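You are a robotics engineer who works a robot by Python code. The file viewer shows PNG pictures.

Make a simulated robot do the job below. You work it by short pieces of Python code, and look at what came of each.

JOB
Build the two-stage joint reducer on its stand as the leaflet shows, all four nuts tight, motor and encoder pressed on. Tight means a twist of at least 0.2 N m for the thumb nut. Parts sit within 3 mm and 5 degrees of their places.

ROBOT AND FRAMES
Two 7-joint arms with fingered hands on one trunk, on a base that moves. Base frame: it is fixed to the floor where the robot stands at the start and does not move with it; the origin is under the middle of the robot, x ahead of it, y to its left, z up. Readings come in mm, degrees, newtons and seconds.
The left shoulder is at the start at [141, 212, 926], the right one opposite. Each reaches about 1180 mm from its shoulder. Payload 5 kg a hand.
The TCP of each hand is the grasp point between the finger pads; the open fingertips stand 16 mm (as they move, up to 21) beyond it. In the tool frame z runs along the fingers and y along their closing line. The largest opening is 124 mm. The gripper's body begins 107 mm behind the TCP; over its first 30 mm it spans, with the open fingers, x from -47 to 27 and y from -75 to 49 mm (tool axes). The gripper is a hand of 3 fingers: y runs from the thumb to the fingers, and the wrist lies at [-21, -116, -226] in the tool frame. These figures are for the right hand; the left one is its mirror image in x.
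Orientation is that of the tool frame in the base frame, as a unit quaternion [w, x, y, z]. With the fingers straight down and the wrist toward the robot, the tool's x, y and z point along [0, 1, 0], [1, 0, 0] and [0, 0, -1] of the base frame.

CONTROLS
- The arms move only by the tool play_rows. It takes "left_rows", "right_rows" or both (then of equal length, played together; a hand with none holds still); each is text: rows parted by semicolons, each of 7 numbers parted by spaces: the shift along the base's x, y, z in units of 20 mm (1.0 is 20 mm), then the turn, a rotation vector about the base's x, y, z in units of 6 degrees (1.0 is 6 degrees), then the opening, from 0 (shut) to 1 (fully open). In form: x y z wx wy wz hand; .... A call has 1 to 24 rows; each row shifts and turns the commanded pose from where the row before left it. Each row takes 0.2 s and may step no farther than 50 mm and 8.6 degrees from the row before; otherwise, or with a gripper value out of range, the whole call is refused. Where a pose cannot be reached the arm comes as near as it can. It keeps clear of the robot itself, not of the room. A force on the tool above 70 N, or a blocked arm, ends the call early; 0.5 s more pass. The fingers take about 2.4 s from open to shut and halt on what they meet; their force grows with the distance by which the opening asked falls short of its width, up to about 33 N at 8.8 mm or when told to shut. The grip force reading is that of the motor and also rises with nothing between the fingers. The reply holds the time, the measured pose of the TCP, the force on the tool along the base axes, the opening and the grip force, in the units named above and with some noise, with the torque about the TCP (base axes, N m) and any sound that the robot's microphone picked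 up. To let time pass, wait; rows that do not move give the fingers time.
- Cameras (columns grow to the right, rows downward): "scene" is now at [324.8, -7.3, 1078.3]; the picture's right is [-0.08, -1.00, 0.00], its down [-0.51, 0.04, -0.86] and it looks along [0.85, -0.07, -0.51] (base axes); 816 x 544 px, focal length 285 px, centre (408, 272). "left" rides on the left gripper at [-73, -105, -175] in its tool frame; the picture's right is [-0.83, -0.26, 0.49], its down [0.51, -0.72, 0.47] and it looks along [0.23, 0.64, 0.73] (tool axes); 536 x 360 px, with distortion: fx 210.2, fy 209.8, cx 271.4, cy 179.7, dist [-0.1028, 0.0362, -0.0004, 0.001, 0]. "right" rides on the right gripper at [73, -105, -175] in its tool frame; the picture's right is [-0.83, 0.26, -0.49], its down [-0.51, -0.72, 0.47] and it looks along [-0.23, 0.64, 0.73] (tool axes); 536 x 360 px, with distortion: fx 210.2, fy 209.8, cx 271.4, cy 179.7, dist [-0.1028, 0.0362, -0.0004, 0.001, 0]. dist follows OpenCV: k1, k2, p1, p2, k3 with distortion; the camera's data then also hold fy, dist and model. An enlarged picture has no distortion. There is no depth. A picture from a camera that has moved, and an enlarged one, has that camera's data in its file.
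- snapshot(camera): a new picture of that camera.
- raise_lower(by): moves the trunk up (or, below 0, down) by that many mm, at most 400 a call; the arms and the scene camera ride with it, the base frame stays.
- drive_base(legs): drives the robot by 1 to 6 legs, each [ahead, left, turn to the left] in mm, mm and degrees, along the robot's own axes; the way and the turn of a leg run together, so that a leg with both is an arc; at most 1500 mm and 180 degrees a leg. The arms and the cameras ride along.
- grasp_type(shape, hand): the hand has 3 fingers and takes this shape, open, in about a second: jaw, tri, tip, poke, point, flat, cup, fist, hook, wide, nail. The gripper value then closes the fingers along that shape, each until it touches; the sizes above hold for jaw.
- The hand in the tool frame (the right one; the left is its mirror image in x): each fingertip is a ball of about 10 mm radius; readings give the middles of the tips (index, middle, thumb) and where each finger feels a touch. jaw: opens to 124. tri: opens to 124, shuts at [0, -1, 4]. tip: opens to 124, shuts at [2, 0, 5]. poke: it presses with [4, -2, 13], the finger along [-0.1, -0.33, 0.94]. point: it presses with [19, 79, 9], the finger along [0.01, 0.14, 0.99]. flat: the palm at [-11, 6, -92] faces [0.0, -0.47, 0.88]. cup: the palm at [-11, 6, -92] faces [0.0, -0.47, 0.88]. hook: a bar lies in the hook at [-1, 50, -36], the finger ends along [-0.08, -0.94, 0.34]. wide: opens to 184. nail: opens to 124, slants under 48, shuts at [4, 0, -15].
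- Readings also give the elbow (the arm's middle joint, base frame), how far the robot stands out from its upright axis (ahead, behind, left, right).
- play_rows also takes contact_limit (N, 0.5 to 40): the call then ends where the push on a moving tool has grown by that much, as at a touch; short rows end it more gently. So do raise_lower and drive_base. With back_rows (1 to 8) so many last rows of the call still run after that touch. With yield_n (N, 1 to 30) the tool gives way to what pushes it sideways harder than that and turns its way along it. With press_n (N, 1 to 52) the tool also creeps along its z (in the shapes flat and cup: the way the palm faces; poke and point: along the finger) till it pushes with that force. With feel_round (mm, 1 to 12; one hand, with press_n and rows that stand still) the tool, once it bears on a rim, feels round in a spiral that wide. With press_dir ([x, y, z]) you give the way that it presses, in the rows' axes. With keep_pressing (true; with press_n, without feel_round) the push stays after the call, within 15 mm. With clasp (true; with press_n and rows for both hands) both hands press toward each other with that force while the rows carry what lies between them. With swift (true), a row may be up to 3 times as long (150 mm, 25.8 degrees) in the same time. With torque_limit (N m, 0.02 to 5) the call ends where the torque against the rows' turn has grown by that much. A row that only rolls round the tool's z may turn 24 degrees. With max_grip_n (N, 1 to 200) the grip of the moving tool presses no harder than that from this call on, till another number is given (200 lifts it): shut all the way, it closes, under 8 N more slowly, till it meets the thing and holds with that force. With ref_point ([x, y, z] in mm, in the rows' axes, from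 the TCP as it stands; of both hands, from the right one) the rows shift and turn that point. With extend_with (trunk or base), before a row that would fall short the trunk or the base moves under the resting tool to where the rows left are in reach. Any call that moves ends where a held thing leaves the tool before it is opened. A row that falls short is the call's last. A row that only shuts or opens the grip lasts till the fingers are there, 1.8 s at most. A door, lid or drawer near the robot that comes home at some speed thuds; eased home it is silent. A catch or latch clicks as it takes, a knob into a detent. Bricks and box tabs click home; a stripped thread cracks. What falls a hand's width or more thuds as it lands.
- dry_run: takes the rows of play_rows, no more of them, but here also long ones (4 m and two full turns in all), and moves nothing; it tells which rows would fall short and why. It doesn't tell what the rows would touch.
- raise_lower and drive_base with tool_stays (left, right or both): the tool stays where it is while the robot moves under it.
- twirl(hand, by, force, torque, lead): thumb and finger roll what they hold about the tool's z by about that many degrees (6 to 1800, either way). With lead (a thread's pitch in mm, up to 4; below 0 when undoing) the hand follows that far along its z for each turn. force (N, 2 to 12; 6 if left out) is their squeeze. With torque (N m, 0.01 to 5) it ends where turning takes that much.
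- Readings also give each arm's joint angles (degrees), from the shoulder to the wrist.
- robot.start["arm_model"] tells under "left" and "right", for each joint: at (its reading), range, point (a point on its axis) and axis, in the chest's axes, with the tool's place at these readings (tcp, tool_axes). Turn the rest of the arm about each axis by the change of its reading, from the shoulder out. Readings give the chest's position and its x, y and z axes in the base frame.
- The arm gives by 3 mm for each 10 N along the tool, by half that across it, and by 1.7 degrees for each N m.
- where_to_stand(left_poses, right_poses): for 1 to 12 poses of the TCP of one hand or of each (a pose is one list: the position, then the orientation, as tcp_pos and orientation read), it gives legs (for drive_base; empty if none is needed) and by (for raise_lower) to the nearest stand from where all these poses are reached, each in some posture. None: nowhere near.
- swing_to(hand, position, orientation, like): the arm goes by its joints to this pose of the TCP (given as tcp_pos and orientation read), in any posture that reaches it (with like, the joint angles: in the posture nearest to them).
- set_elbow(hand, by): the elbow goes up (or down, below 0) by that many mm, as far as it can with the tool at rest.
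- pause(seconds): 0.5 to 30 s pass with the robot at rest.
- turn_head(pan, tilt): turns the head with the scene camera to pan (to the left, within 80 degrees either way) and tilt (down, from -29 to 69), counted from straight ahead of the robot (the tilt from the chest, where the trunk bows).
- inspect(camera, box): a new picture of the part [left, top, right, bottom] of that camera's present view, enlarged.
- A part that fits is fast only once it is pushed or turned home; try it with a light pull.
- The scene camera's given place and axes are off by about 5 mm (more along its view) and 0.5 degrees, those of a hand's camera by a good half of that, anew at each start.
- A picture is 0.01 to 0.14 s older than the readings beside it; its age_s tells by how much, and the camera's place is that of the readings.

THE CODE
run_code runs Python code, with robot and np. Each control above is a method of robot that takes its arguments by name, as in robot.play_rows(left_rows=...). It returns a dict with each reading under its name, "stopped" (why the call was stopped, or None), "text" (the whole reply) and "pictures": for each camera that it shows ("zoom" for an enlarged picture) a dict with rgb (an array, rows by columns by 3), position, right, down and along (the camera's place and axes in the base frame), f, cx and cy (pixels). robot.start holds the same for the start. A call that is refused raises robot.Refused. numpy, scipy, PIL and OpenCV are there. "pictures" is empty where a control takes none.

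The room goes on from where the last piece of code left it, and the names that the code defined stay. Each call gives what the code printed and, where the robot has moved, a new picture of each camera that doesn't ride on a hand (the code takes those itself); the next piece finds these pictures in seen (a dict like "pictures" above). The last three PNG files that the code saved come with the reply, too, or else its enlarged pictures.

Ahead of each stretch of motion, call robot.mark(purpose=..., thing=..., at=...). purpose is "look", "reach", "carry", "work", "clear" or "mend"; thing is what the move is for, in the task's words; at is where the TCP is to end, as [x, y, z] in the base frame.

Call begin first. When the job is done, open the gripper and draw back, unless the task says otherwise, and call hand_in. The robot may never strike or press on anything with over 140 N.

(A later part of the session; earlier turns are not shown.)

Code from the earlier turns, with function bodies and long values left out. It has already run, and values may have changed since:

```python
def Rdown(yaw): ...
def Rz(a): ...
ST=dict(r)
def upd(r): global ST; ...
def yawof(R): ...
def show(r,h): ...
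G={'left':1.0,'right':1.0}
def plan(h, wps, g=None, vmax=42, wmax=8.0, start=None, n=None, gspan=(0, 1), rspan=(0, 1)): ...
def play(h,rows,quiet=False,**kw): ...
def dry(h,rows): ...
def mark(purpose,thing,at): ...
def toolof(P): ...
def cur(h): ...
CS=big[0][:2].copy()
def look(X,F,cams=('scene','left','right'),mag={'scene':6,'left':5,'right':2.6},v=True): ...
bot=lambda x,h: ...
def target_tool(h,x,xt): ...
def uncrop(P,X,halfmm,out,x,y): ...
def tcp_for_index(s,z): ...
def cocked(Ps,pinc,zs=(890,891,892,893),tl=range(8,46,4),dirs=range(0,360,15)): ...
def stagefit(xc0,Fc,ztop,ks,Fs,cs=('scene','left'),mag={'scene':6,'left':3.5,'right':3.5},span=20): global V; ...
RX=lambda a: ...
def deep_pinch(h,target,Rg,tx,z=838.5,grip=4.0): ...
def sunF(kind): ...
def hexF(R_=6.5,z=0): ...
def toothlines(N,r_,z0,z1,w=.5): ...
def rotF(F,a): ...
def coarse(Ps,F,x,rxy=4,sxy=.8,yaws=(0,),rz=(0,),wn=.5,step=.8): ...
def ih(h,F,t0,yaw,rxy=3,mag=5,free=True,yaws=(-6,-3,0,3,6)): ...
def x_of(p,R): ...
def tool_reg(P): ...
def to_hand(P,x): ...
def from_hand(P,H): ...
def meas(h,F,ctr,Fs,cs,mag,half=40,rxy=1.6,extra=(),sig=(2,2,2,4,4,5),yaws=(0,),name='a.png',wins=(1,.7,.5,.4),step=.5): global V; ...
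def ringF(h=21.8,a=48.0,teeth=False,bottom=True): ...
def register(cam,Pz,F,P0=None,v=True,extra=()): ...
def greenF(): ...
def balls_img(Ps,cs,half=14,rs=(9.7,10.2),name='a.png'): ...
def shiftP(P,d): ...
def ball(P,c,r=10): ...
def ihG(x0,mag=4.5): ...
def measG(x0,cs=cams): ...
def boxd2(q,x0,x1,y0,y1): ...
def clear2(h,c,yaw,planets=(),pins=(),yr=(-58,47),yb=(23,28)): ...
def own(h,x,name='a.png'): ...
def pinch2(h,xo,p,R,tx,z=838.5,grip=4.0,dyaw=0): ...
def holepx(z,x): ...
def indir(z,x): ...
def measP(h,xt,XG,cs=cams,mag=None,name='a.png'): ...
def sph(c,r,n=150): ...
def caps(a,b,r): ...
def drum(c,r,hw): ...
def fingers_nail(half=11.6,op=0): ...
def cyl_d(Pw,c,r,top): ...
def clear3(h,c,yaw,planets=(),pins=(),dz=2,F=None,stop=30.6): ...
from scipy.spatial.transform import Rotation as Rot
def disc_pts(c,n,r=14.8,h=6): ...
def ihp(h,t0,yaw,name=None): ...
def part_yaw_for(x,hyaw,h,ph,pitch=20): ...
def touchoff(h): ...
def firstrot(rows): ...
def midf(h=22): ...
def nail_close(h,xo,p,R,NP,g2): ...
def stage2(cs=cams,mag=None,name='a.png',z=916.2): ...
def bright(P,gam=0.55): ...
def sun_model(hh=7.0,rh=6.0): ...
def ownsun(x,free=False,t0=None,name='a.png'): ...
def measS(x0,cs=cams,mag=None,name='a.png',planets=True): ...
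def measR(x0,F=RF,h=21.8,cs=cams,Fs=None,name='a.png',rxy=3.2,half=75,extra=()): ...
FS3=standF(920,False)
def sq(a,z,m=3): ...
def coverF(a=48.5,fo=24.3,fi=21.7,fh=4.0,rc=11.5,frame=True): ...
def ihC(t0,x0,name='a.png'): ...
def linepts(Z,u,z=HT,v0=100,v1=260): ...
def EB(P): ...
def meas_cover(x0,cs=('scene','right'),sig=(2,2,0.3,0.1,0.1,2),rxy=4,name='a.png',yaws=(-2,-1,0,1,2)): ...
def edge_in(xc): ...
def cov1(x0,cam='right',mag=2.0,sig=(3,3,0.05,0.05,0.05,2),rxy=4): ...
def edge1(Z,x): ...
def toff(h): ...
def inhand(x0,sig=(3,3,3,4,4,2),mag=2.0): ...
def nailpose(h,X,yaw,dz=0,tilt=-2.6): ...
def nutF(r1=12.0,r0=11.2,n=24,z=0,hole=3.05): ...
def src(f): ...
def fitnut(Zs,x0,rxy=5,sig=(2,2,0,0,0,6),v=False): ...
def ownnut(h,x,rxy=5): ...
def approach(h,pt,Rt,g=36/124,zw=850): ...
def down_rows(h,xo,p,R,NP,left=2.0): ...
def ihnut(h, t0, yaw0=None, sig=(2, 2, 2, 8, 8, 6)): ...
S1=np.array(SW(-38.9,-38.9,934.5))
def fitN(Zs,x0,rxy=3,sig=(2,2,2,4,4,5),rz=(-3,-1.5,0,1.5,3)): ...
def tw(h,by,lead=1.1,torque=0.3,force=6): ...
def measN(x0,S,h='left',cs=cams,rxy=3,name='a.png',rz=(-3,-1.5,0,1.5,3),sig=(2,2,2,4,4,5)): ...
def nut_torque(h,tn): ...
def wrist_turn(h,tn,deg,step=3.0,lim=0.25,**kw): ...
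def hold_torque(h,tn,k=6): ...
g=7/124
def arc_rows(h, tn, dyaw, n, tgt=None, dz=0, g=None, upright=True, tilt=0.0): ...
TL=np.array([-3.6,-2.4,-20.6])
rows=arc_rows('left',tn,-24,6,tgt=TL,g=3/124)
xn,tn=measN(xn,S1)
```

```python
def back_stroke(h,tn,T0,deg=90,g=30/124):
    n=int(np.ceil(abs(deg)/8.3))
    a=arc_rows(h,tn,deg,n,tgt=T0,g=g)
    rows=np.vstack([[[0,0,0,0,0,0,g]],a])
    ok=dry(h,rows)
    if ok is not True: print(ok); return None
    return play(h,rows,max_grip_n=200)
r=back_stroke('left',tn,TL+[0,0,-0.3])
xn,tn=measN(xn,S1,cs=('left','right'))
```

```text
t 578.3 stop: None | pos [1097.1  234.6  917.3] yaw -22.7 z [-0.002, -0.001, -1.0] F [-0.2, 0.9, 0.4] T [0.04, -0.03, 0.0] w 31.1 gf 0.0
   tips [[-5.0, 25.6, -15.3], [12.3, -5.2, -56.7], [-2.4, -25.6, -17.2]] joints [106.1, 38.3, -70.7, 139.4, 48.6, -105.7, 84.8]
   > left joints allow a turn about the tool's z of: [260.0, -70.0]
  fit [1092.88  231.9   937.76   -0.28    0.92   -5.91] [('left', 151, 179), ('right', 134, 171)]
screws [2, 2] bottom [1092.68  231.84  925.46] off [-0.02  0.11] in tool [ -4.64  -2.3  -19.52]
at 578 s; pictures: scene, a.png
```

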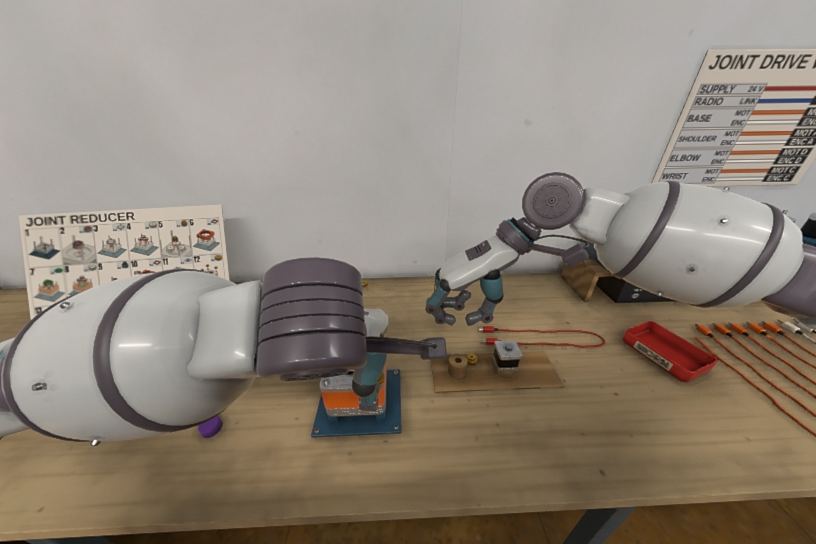

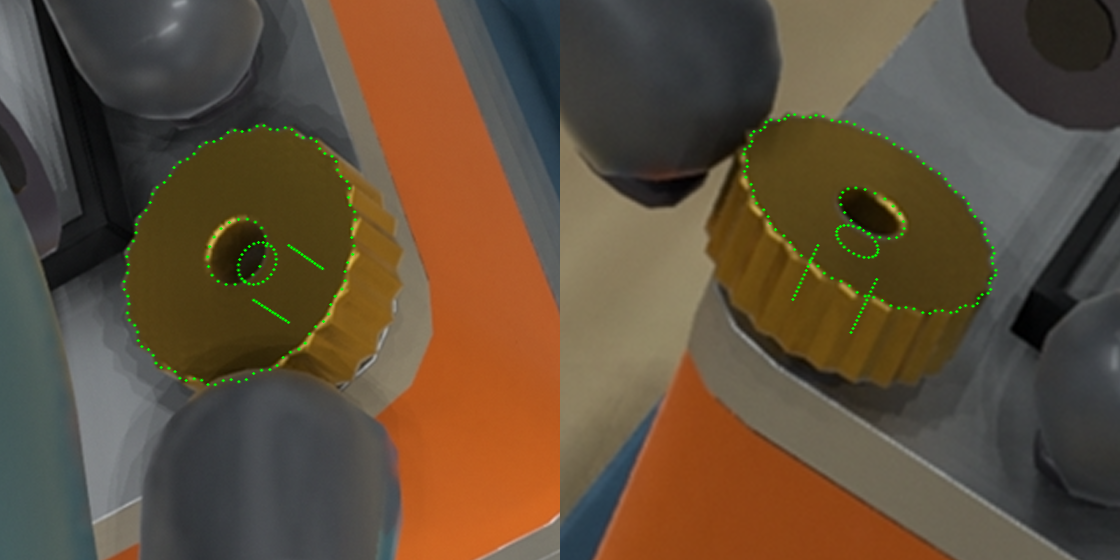

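```python
g=3/124
p,R=cur('left'); d=R@(tn-(TL+[0,0,-0.2]))*0.7; print(d)
rows=np.array([[*(d/20),0,0,0,24/124],[0,0,0,0,0,0,g],[0,0,0,0,0,0,g]])
r=play('left',rows,max_grip_n=14); touchoff('left')
xn,tn=measN(xn,S1,cs=('left','right'))
```

```text
[-0.22 -0.7  -0.89]
t 580.4 stop: None | pos [1096.6  234.8  917.1] yaw -22.3 z [-0.001, -0.003, -1.0] F [-1.4, 2.4, 0.6] T [-0.02, -0.05, 0.0] w 15.2 gf 14.4
   tips [[-5.9, 14.6, -15.0], [12.3, -5.0, -68.0], [-3.0, -22.6, -17.5]] joints [107.7, 38.5, -72.4, 139.4, 49.1, -105.0, 86.2]
   > left_mean force: [-1.11, 2.2, -0.26]
   > left_touch: [[-5.5, 10.0, -15.8], -, [-4.8, -14.6, -16.8]]
   > right_mean force: [0.1, 0.1, -0.16]
   > left joints allow a turn about the tool's z of: [260.0, -70.0]
touch-tip idx [ 0.4 -4.6 -0.8] thumb [-1.8  8.   0.7] gf 14.4 w 15.2 tips [ -5.9  14.6 -15. ] [ -3.  -22.6 -17.5]
  fit [1092.57  231.74  938.09   -0.26    1.25   -5.76] [('left', 113, 138), ('right', 109, 148)]
screws [2, 2] bottom [1092.3   231.68  925.79] off [-0.4  -0.05] in tool [ -4.88  -2.91 -20.34]
at 580 s; pictures: scene, a.png
```

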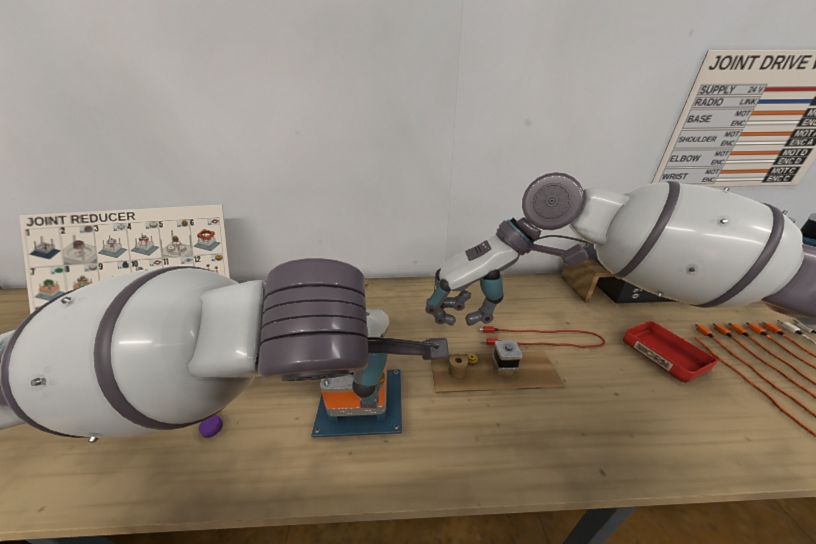

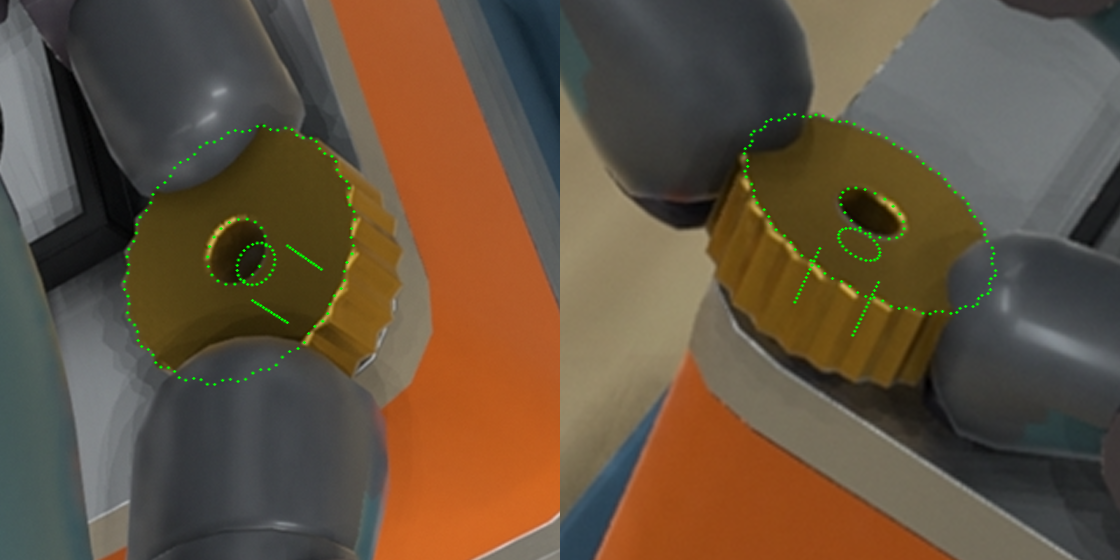

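```python
rows=arc_rows('left',tn,-50,10,tgt=tn*0.4+0.6*TL,g=g)
r=play('left',rows,torque_limit=0.25); touchoff('left'); print('Tz',nut_torque('left',tn))
xn,tn=measN(xn,S1)
```

```text
t 583.1 stop: None | pos [1096.4  230.7  915.7] yaw -71.9 z [0.006, 0.003, -1.0] F [-0.1, 2.0, 3.4] T [-0.06, -0.01, 0.15] w 14.8 gf 13.6
   tips [[-5.5, 15.1, -14.4], [12.1, -2.9, -71.4], [-4.1, -22.0, -17.3]] joints [107.0, 48.9, -70.1, 134.2, 67.6, -71.1, 32.1]
   > left_touch: [[-6.1, 10.3, -14.0], -, [-4.3, -14.8, -16.7]]
   > left joints allow a turn about the tool's z of: [210.0, -120.0]
touch-tip idx [-0.6 -4.8  0.4] thumb [-0.2  7.2  0.6] gf 13.6 w 14.8 tips [ -5.5  15.1 -14.4] [ -4.1 -22.  -17.3]
Tz 0.16118580357598436
  fit [1092.93  231.8   937.8    -0.31    1.55   -6.97] [('scene', 106, 142), ('left', 115, 134), ('right', 104, 152)]
screws [3, 2, 2] bottom [1092.6   231.73  925.5 ] off [-0.1   0.01] in tool [ -3.52  -4.59 -19.8 ]
at 583 s; pictures: scene, a.png
```

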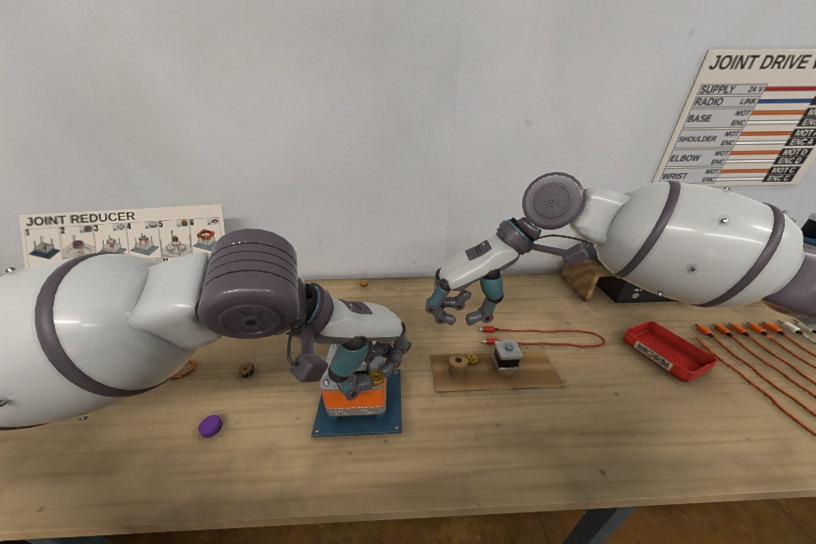

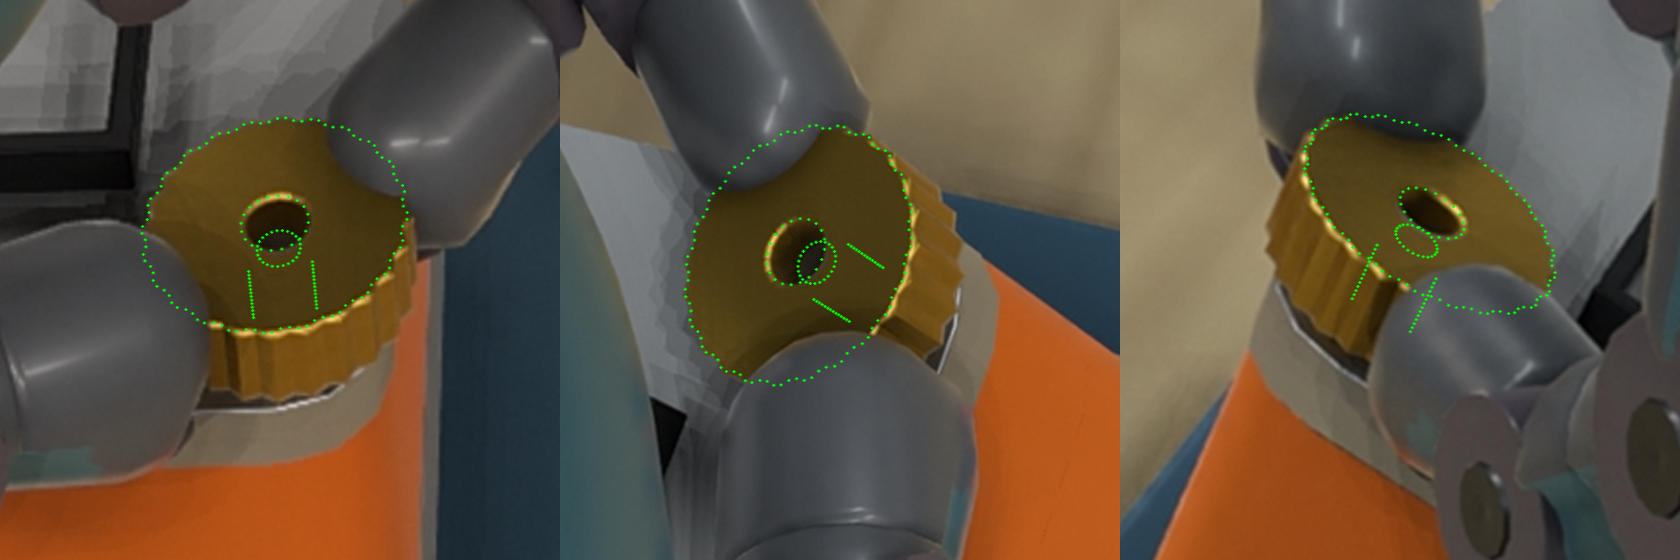

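```python
g=0.0
a=arc_rows('left',tn,-27,9,tgt=tn*0.5+0.5*TL,g=g)
r=play('left',np.array([[0,0,0,0,0,0,g]]),max_grip_n=28); touchoff('left'); print('Tz',nut_torque('left',tn))
r=play('left',a,torque_limit=0.15); touchoff('left'); print('Tz',nut_torque('left',tn))
xn,tn=measN(xn,S1)
```

```text
t 583.6 stop: None | pos [1096.4  230.7  915.2] yaw -72.1 z [0.006, 0.003, -1.0] F [-0.1, 0.2, 1.0] T [-0.03, -0.03, 0.17] w 14.7 gf 27.8
   tips [[-4.7, 15.1, -14.9], [12.1, -2.9, -71.4], [-3.9, -21.1, -17.1]] joints [106.9, 49.0, -70.0, 134.2, 67.7, -70.9, 31.7]
   > left_mean force: [0.26, 0.71, 1.66]
   > left_touch: [[-5.8, 10.1, -15.0], -, [-4.4, -13.9, -17.1]]
   > right_mean force: [0.08, 0.29, -0.25]
   > left joints allow a turn about the tool's z of: [210.0, -120.0]
touch-tip idx [-1.1 -5.  -0.1] thumb [-0.5  7.2  0. ] gf 27.8 w 14.7 tips [ -4.7  15.1 -14.9] [ -3.9 -21.1 -17.1]
Tz 0.17429675751179735
t 586.2 stop: None | pos [1099.8  226.3  918.7] yaw -99.1 z [-0.002, 0.004, -1.0] F [7.8, -5.5, 0.8] T [0.02, 0.13, 0.21] w 13.5 gf 27.9
   tips [[-5.2, 15.2, -14.1], [12.1, -2.9, -71.4], [-0.8, -20.2, -18.5]] joints [106.4, 48.4, -69.1, 126.5, 88.0, -66.2, -3.9]
   > left_touch: [[-5.9, 10.8, -13.8], -, [-3.8, -11.9, -17.1]]
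   > left joints allow a turn about the tool's z of: [180.0, -150.0]
touch-tip idx [-0.7 -4.4  0.3] thumb [-3.   8.3  1.4] gf 27.9 w 13.5 tips [ -5.2  15.2 -14.1] [ -0.8 -20.2 -18.5]
Tz 0.2346287407370407
  fit [1093.03  231.66  937.6     0.3     1.9   -10.61] [('scene', 101, 143), ('left', 112, 137), ('right', 39, 68)]
screws [2, 3, 2] bottom [1092.63  231.72  925.3 ] off [-0.07 -0.01] in tool [ -6.69  -3.92 -19.52]
at 586 s; pictures: scene, a.png
```

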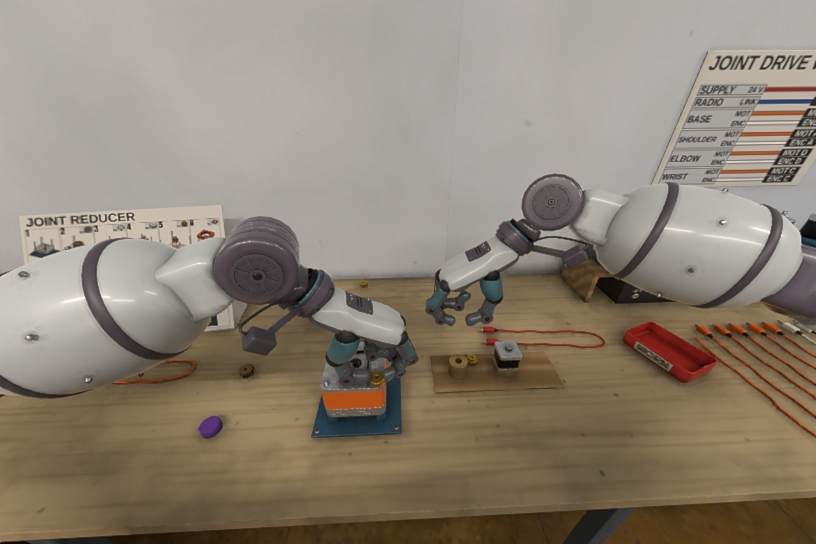

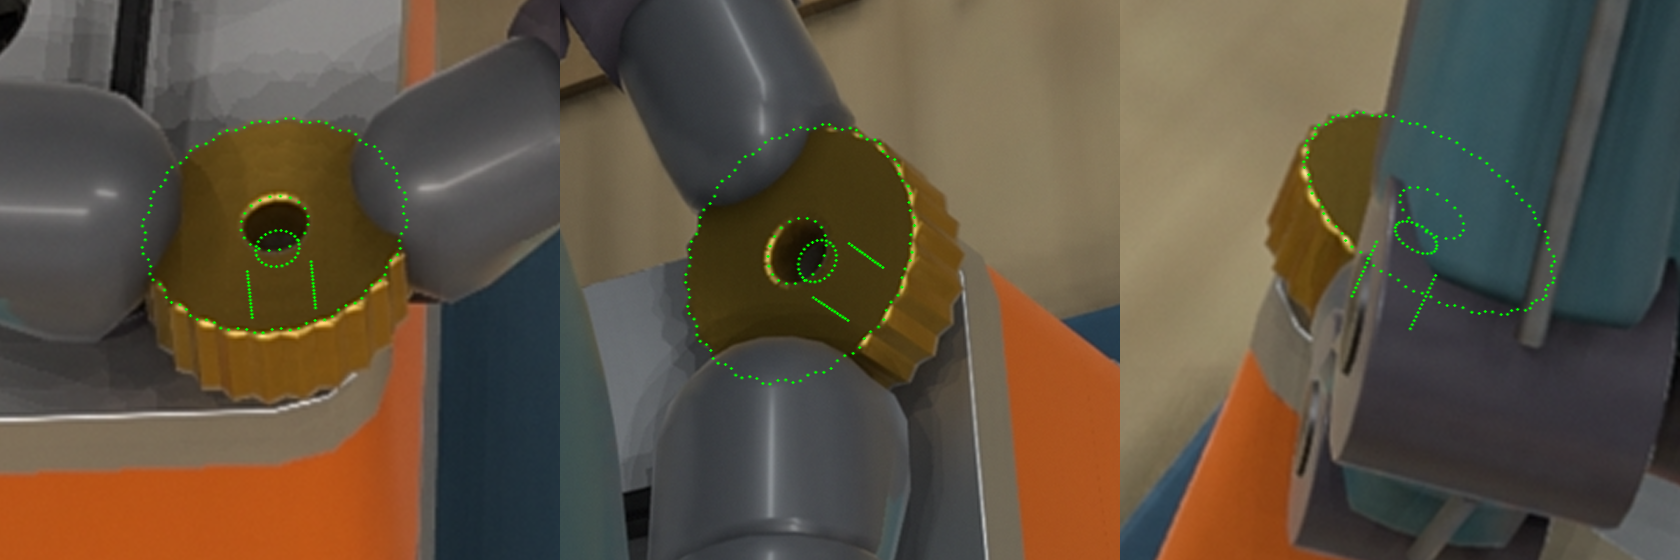

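```python
r=robot.pause(seconds=0.5); upd(r); print(ST['left_mean force'],ST['left_ft_torque'],nut_torque('left',tn))
r=play('left',np.array([[0,0,0,0,0,0,30/124]]),max_grip_n=200)
xn,tn=measN(xn,S1,cs=('scene','left'))
rows=arc_rows('left',tn,58,7,tgt=TL+[-0.3,0,0.2],g=30/124)
r=play('left',rows)
xn,tn=measN(xn,S1,cs=('left','right'))
```

```text
[8.64, -5.22, 0.81] [0.02, 0.14, 0.19] 0.20124237235890144
t 589.4 stop: None | pos [1100.6  225.5  916.7] yaw -98.8 z [-0.006, 0.002, -1.0] F [0.6, -0.4, 0.8] T [0.01, 0.01, -0.02] w 31.9 gf 0.0
   tips [[-3.3, 25.0, -14.3], [12.8, -4.0, -58.1], [-2.8, -26.5, -15.4]] joints [106.4, 48.2, -69.0, 126.2, 87.9, -66.3, -3.8]
   > left_mean force: [0.02, 0.18, 0.26]
   > right_mean force: [0.06, 0.08, 0.08]
   > left joints allow a turn about the tool's z of: [180.0, -150.0]
  fit [1093.07  231.59  937.85    0.03    1.37   -9.33] [('scene', 156, 179), ('left', 147, 173)]
screws [2, 3] bottom [1092.78  231.6   925.55] off [ 0.08 -0.13] in tool [ -6.99  -3.79 -20.37]
t 591.3 stop: None | pos [1093.5  235.2  917.6] yaw -41.2 z [0.002, 0.001, -1.0] F [-0.3, -0.4, 0.8] T [-0.04, 0.04, -0.01] w 31.3 gf 0.1
   tips [[-3.6, 24.3, -14.7], [12.9, -4.1, -56.0], [-2.8, -26.5, -16.4]] joints [107.5, 44.2, -71.7, 139.6, 52.6, -90.0, 67.7]
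   > left joints allow a turn about the tool's z of: [240.0, -90.0]
  fit [1092.92  231.82  937.83   -0.29    0.66   -8.5 ] [('left', 150, 180), ('right', 146, 176)]
screws [3, 2] bottom [1092.78  231.76  925.53] off [0.08 0.03] in tool [ -2.83   1.53 -21.11]
at 592 s; pictures: scene, a.png
```

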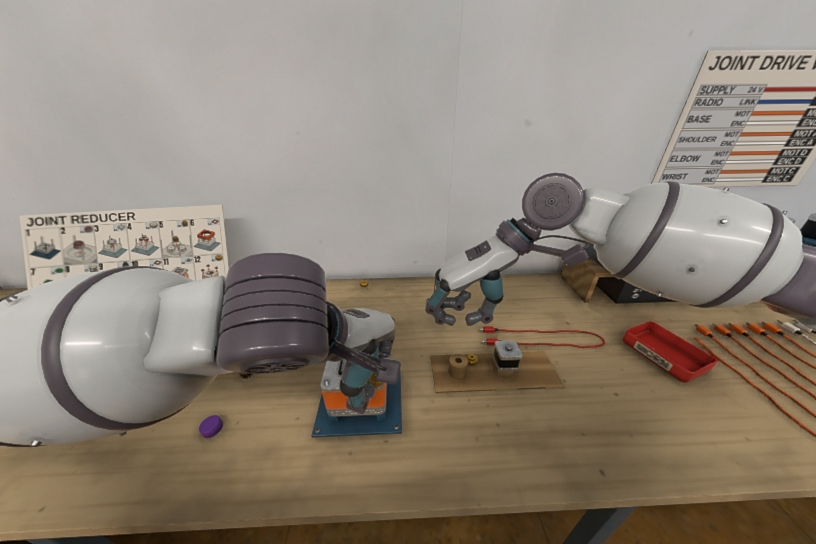

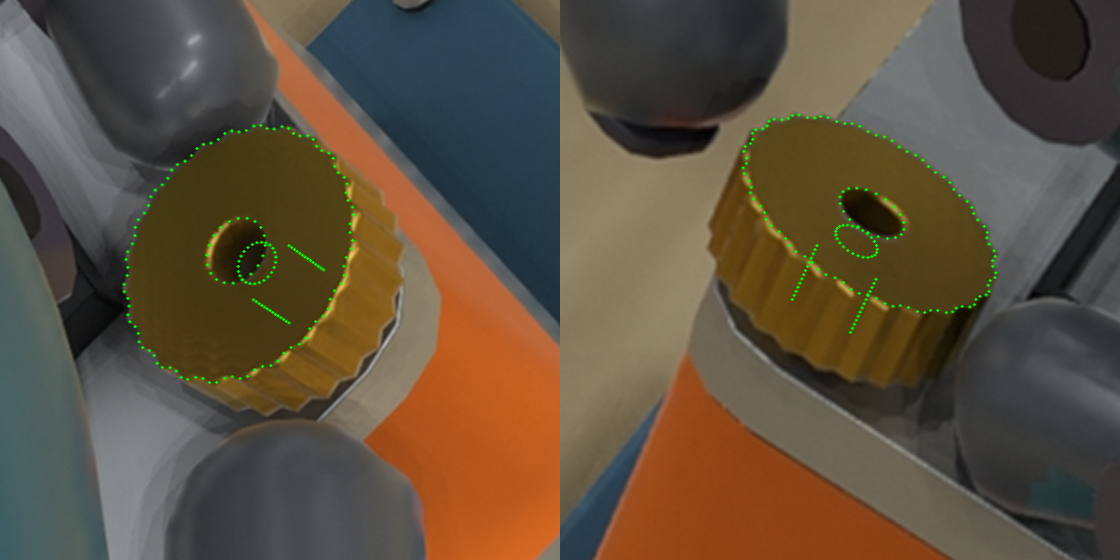

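```python
p,R=cur('left'); d=R@(tn-(TL+[0,0,0]))*0.85; print(d)
rows=np.array([[*(d/20),0,0,0,26/124],[0,0,0,0,0,0,0],[0,0,0,0,0,0,0]])
r=play('left',rows,max_grip_n=30); touchoff('left')
xn,tn=measN(xn,S1,cs=('left','right')); print('Tz',nut_torque('left',tn))
a=arc_rows('left',tn,-30,10,tgt=tn*0.5+0.5*TL,g=0)
r=play('left',a,torque_limit=0.3); touchoff('left'); print('Tz',nut_torque('left',tn))
xn,tn=measN(xn,S1)
```

```text
[ 2.94 -1.71  0.43]
t 593.3 stop: None | pos [1096.5  234.9  917.1] yaw -41.3 z [0.001, 0.003, -1.0] F [2.3, 0.5, 0.0] T [0.0, -0.01, 0.03] w 14.9 gf 26.3
   tips [[-4.5, 14.5, -15.5], [12.9, -4.1, -56.0], [-2.8, -17.6, -17.3]] joints [107.5, 44.0, -71.7, 139.1, 52.7, -89.9, 67.3]
   > left_mean force: [2.66, 3.56, 3.62]
   > left_touch: [[-6.4, 11.3, -14.5], -, [-3.9, -12.8, -17.6]]
   > right_mean force: [-0.31, -0.4, -0.2]
   > left joints allow a turn about the tool's z of: [240.0, -90.0]
touch-tip idx [-1.9 -3.2  1. ] thumb [-1.1  4.8 -0.3] gf 26.3 w 14.9 tips [ -4.5  14.5 -15.5] [ -2.8 -17.6 -17.3]
  fit [1092.8   231.83  937.83   -0.33    0.71  -13.01] [('left', 115, 138), ('right', 92, 133)]
screws [3, 2] bottom [1092.65  231.76  925.53] off [-0.05  0.04] in tool [ -3.69  -0.83 -20.55]
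Tz 0.03499397164614994
t 596.5 stop: None | pos [1106.2  232.6  915.4] yaw -71.0 z [-0.006, 0.001, -1.0] F [21.5, 2.2, -0.1] T [-0.07, 0.34, 0.17] w 6.0 gf 29.7
   tips [[-8.0, 11.6, -15.9], [12.4, -3.6, -71.8], [1.3, -10.2, -19.8]] joints [106.8, 49.4, -70.0, 133.6, 67.9, -70.8, 32.0]
   > left_touch: [[-9.8, 7.9, -14.2], -, [-2.6, -7.6, -16.6]]
   > left joints allow a turn about the tool's z of: [210.0, -120.0]
touch-tip idx [-1.8 -3.7  1.7] thumb [-3.9  2.6  3.2] gf 29.7 w 6.0 tips [ -8.   11.6 -15.9] [  1.3 -10.2 -19.8]
Tz 0.16840331524135854
  fit [1093.05  231.82  937.8    -0.12    1.26  -19.34] [('scene', 72, 129), ('left', 99, 135), ('right', 104, 140)]
screws [3, 2, 2] bottom [1092.77  231.79  925.51] off [0.08 0.06] in tool [-10.58  -4.05 -21.08]
at 596 s; pictures: scene, a.png
```

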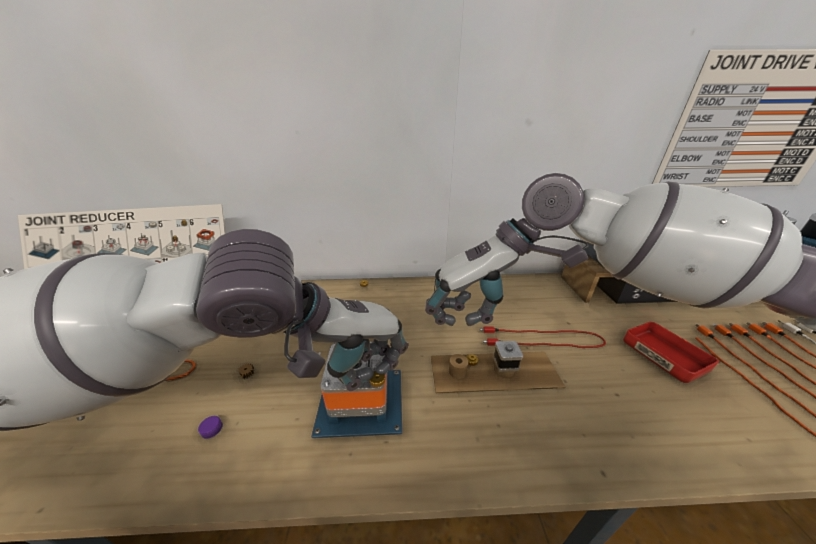

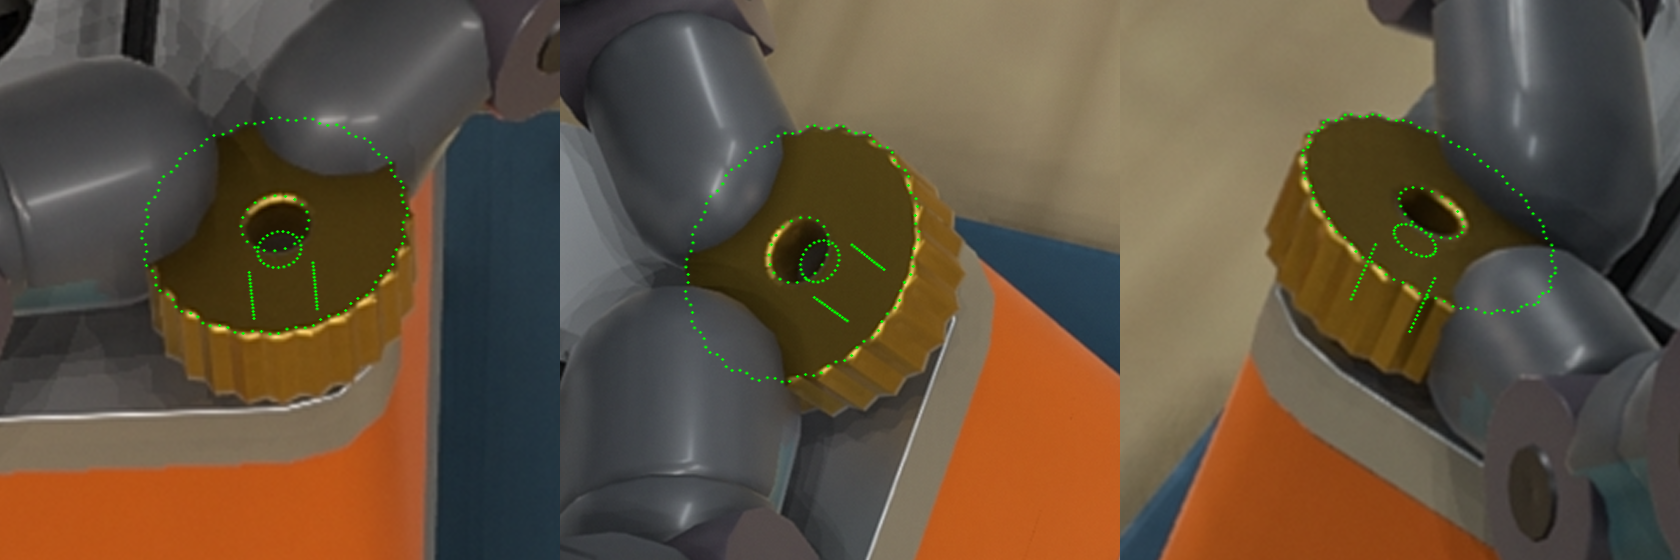

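```python
mark('mend','thumb nut',cur('left')[0]+[0,0,40])
r=play('left',np.array([[0,0,0,0,0,0,32/124]]),max_grip_n=200)
xn,tn=measN(xn,S1)
p,R=cur('left'); X=p+R@tn
Rt=Rdown(-60); pt=X-Rt@np.array([0,0.5,2.0])+[0,0,24]
rows=plan('left',[(p+[0,0,20],R),(pt,Rt)],vmax=16,rspan=(0.4,1)); print(np.round(rows,2))
r=play('left',rows,quiet=True)
r=robot.grasp_type(shape='tri',hand='left'); upd(r); G['left']=1.0; show(r,'left')
```

```text
t 598.2 stop: None | pos [1105.   232.7  917.1] yaw -71.0 z [-0.006, 0.001, -1.0] F [-0.1, 0.2, 0.2] T [-0.02, 0.02, 0.04] w 34.2 gf 0.0
   tips [[-4.5, 26.5, -14.8], [13.5, -4.7, -56.8], [-3.0, -28.5, -15.9]] joints [106.7, 49.4, -69.9, 133.6, 68.0, -70.8, 32.0]
   > left_mean force: [6.61, -1.46, 2.32]
   > right_mean force: [0.13, 0.05, 0.33]
   > left joints allow a turn about the tool's z of: [210.0, -120.0]
  fit [1092.88  231.7   938.11    0.01    1.55  -18.3 ] [('scene', 147, 180), ('left', 155, 178), ('right', 136, 176)]
screws [3, 2, 2] bottom [1092.55  231.7   925.81] off [-0.15 -0.03] in tool [-10.38  -4.28 -20.21]
[[ 0.    0.    0.27  0.    0.    0.    0.26]
 [ 0.    0.    0.63  0.    0.    0.    0.26]
 [-0.1   0.01  0.61 -0.01 -0.02  0.72  0.26]
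 [-0.31  0.03  0.57 -0.01 -0.02  0.8   0.26]
 [-0.16  0.01  0.23 -0.   -0.01  0.33  0.26]]
t 600.6 stop: None | pos [1085.1  232.4  962.3] yaw -60.2 z [0.004, -0.001, -1.0] F [1.3, -0.6, 0.2] T [0.0, 0.0, -0.02] w 113.7 gf 0.2
   tips [[-10.6, 65.9, 5.1], [12.0, 65.3, 6.8], [-1.1, -71.0, 2.4]] joints [110.9, 46.9, -67.6, 137.6, 66.0, -80.1, 47.6]
at 601 s; pictures: scene, a.png
```

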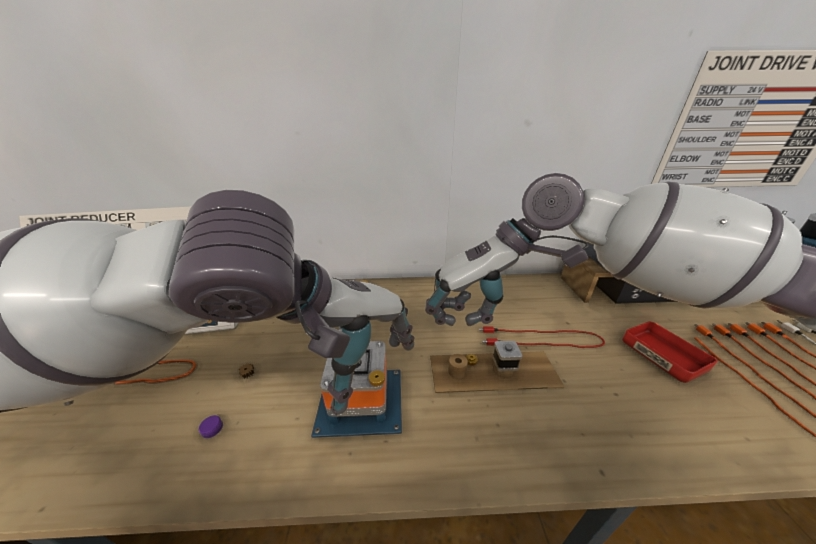

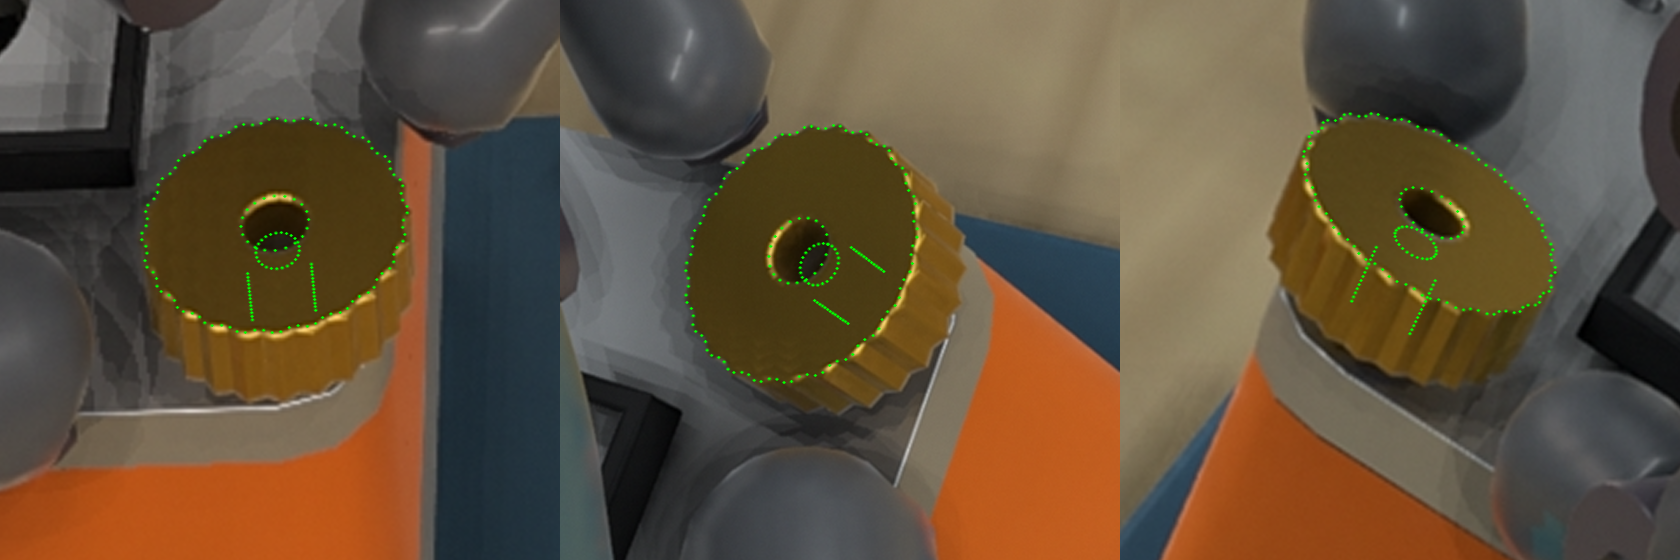

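```python
def tool_nut(h,X):
    # place of a point of the stand in the hand's tool frame, from that hand's registered camera
    L=look(np.r_[CS[:2],915],FS3,cams=(h,),mag=2.0,v=False); p,R=toolof(L[h+'0']); return R.T@(np.array(X)-p),p,R,L[h+'0']['nscrew']
N1=np.r_[S1[:2],938.1]
t,p,R,ns=tool_nut('left',N1); print(t,ns)
TT=np.array([0.3,0.0,2.0])
d=R@(t-TT)+[0,0,16]; print(d)
g=40/124
rows=np.array([[*(d*f/20),0,0,0,g] for f in (0.05,0.1,0.1,0.15,0.15,0.15,0.15,0.15)])
r=play('left',rows)
xn,tn=measN(xn,S1)
```

```text
[ 7.64  4.48 24.68] 3
[ 8.67 -0.34 -6.65]
t 607.1 stop: None | pos [1094.8  232.1  957.5] yaw -60.2 z [0.004, -0.001, -1.0] F [0.1, 0.1, 0.6] T [0.0, 0.0, -0.01] w 40.7 gf 0.1
   tips [[-13.1, 29.9, 4.7], [12.2, 30.2, 4.8], [0.4, -31.0, 4.2]] joints [110.1, 47.1, -67.9, 136.7, 65.3, -79.3, 46.5]
   > left joints allow a turn about the tool's z of: [220.0, -130.0]
  fit [1093.05  231.99  937.83   -0.26    1.52  -18.65] [('scene', 106, 166), ('left', 136, 178), ('right', 114, 145)]
screws [3, 3, 2] bottom [1092.72  231.93  925.54] off [0.03 0.2 ] in tool [ 0.85 -0.28 18.57]
at 607 s; pictures: scene, a.png
```

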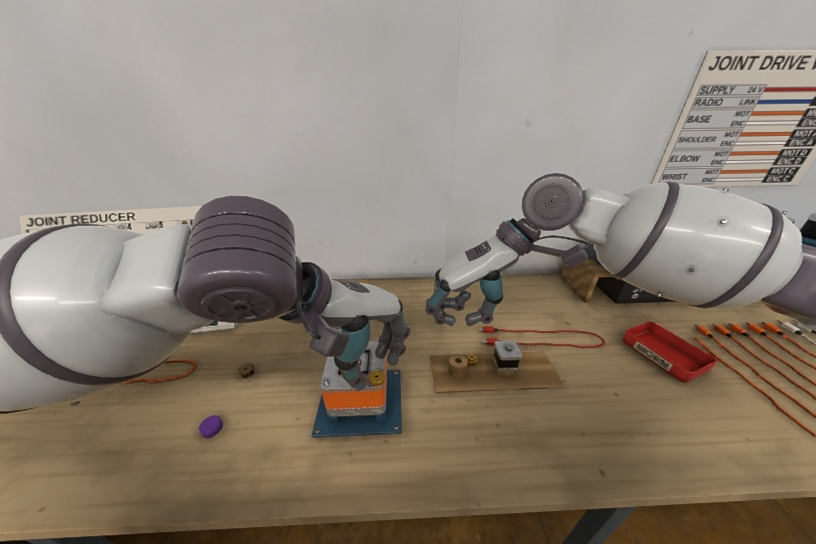

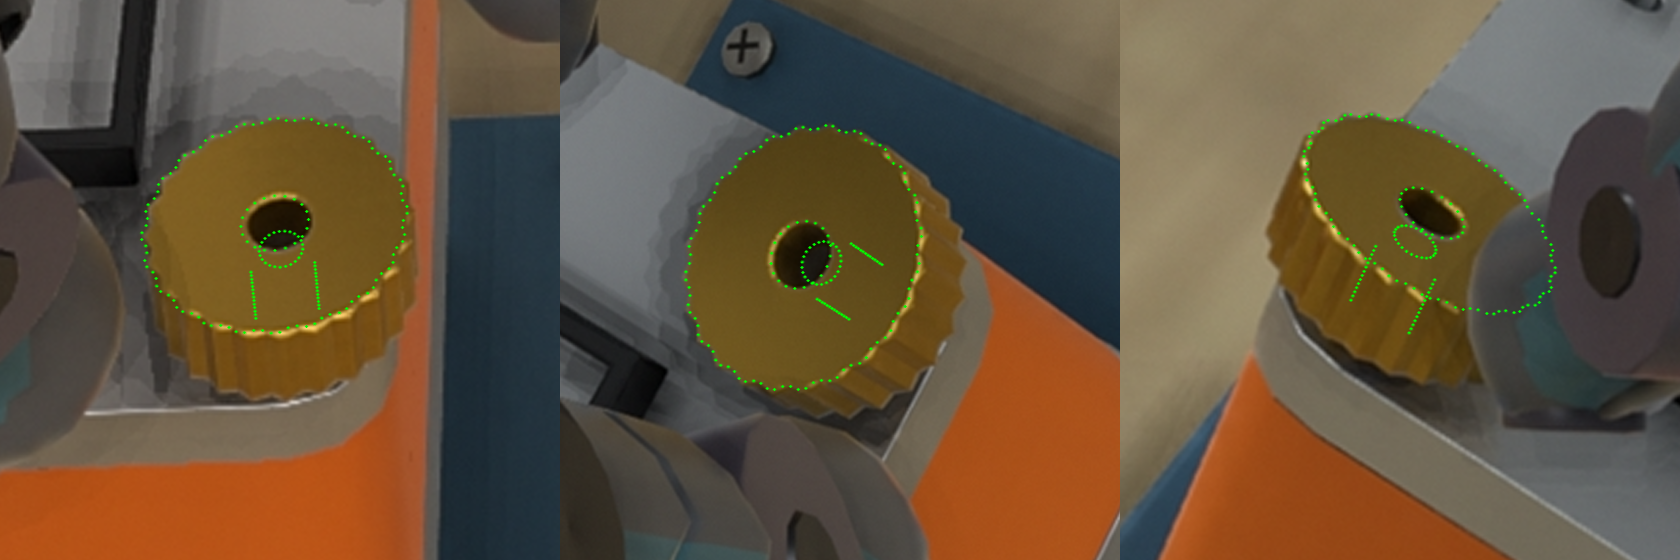

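```python
g=36/124
rows=np.array([[0,0,z/20,0,0,0,g] for z in (-5,-5,-3,-2,-1.5,-1.5,-1.5)])
r=play('left',rows,contact_limit=2.0); touchoff('left'); print(ST.get('left_touch'))
xn,tn=measN(xn,S1)
```

```text
t 609.0 stop: None | pos [1095.7  232.   937.9] yaw -60.2 z [0.006, -0.0, -1.0] F [-0.1, 0.1, 0.5] T [0.02, 0.0, 0.03] w 37.1 gf 0.1
   tips [[-12.0, 27.3, 5.9], [12.1, 27.0, 4.4], [-0.3, -29.1, 3.6]] joints [108.9, 47.6, -69.6, 136.9, 62.9, -77.8, 46.6]
   > left joints allow a turn about the tool's z of: [220.0, -110.0]
no touch
None
  fit [1093.03  231.87  937.71   -0.78    0.99  -18.56] [('scene', 145, 174), ('left', 155, 180), ('right', 126, 163)]
screws [2, 2, 2] bottom [1092.81  231.7   925.42] off [ 0.12 -0.03] in tool [-1.75 -0.64 -1.52]
at 609 s; pictures: scene, a.png
```

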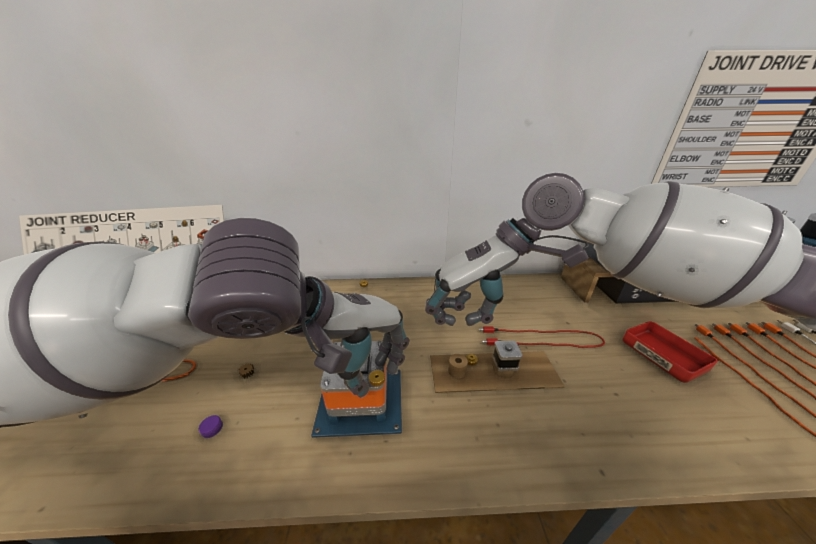

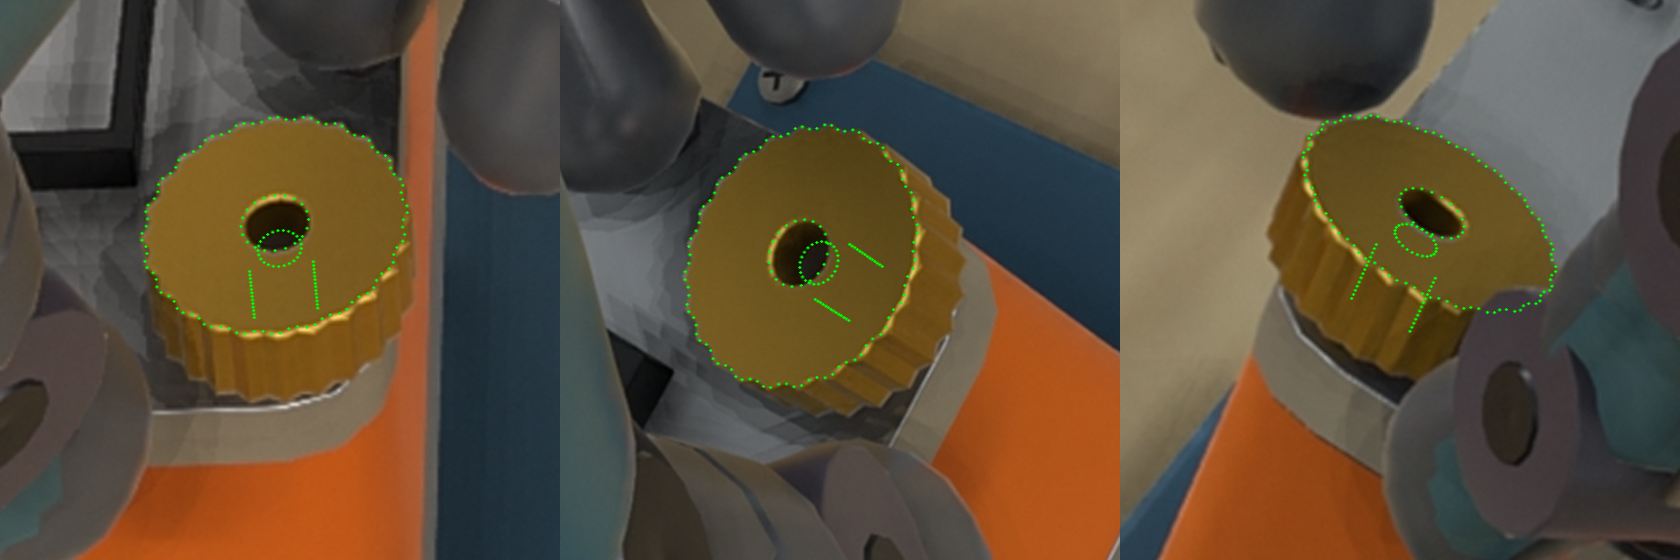

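```python
p,R=cur('left'); d=R@np.array([-1.5,-0.4,0])*0.8
rows=np.array([[*(d/20),0,0,0,30/124],[0,0,0,0,0,0,0],[0,0,0,0,0,0,0],[0,0,0,0,0,0,0]])
r=play('left',rows,max_grip_n=30); print(toff('left'))
xn,tn=measN(xn,S1); print('Tz',nut_torque('left',tn))
```

```text
t 612.4 stop: None | pos [1093.3  230.5  943.2] yaw -60.2 z [0.004, -0.001, -1.0] F [1.1, 1.9, 16.2] T [-0.03, 0.12, 0.04] w 5.3 gf 30.2
   tips [[-12.5, 10.6, 4.6], [14.7, 2.6, 2.0], [-0.6, -9.1, 0.7]] joints [109.3, 47.5, -69.2, 136.9, 63.5, -78.1, 46.9]
   > left_mean force: [2.0, 3.65, 13.15]
   > left_touch: [[-9.2, 9.9, 10.6], [9.2, -2.7, 11.0], [0.9, -10.3, 9.6]]
   > right_mean force: [-0.04, -0.09, 0.07]
   > left joints allow a turn about the tool's z of: [220.0, -110.0]
[[3.3, -0.7, 6.0], [-5.5, -5.3, 9.0], [1.5, -1.2, 8.9]]
  fit [1093.16  231.58  937.39   -0.13    1.23  -17.78] [('scene', 52, 60), ('left', 51, 66), ('right', 45, 66)]
screws [3, 2, 2] bottom [1092.89  231.55  925.1 ] off [ 0.2  -0.18] in tool [1.55 0.09 6.75]
Tz 0.036172796104528976
at 612 s; pictures: scene, a.png
```

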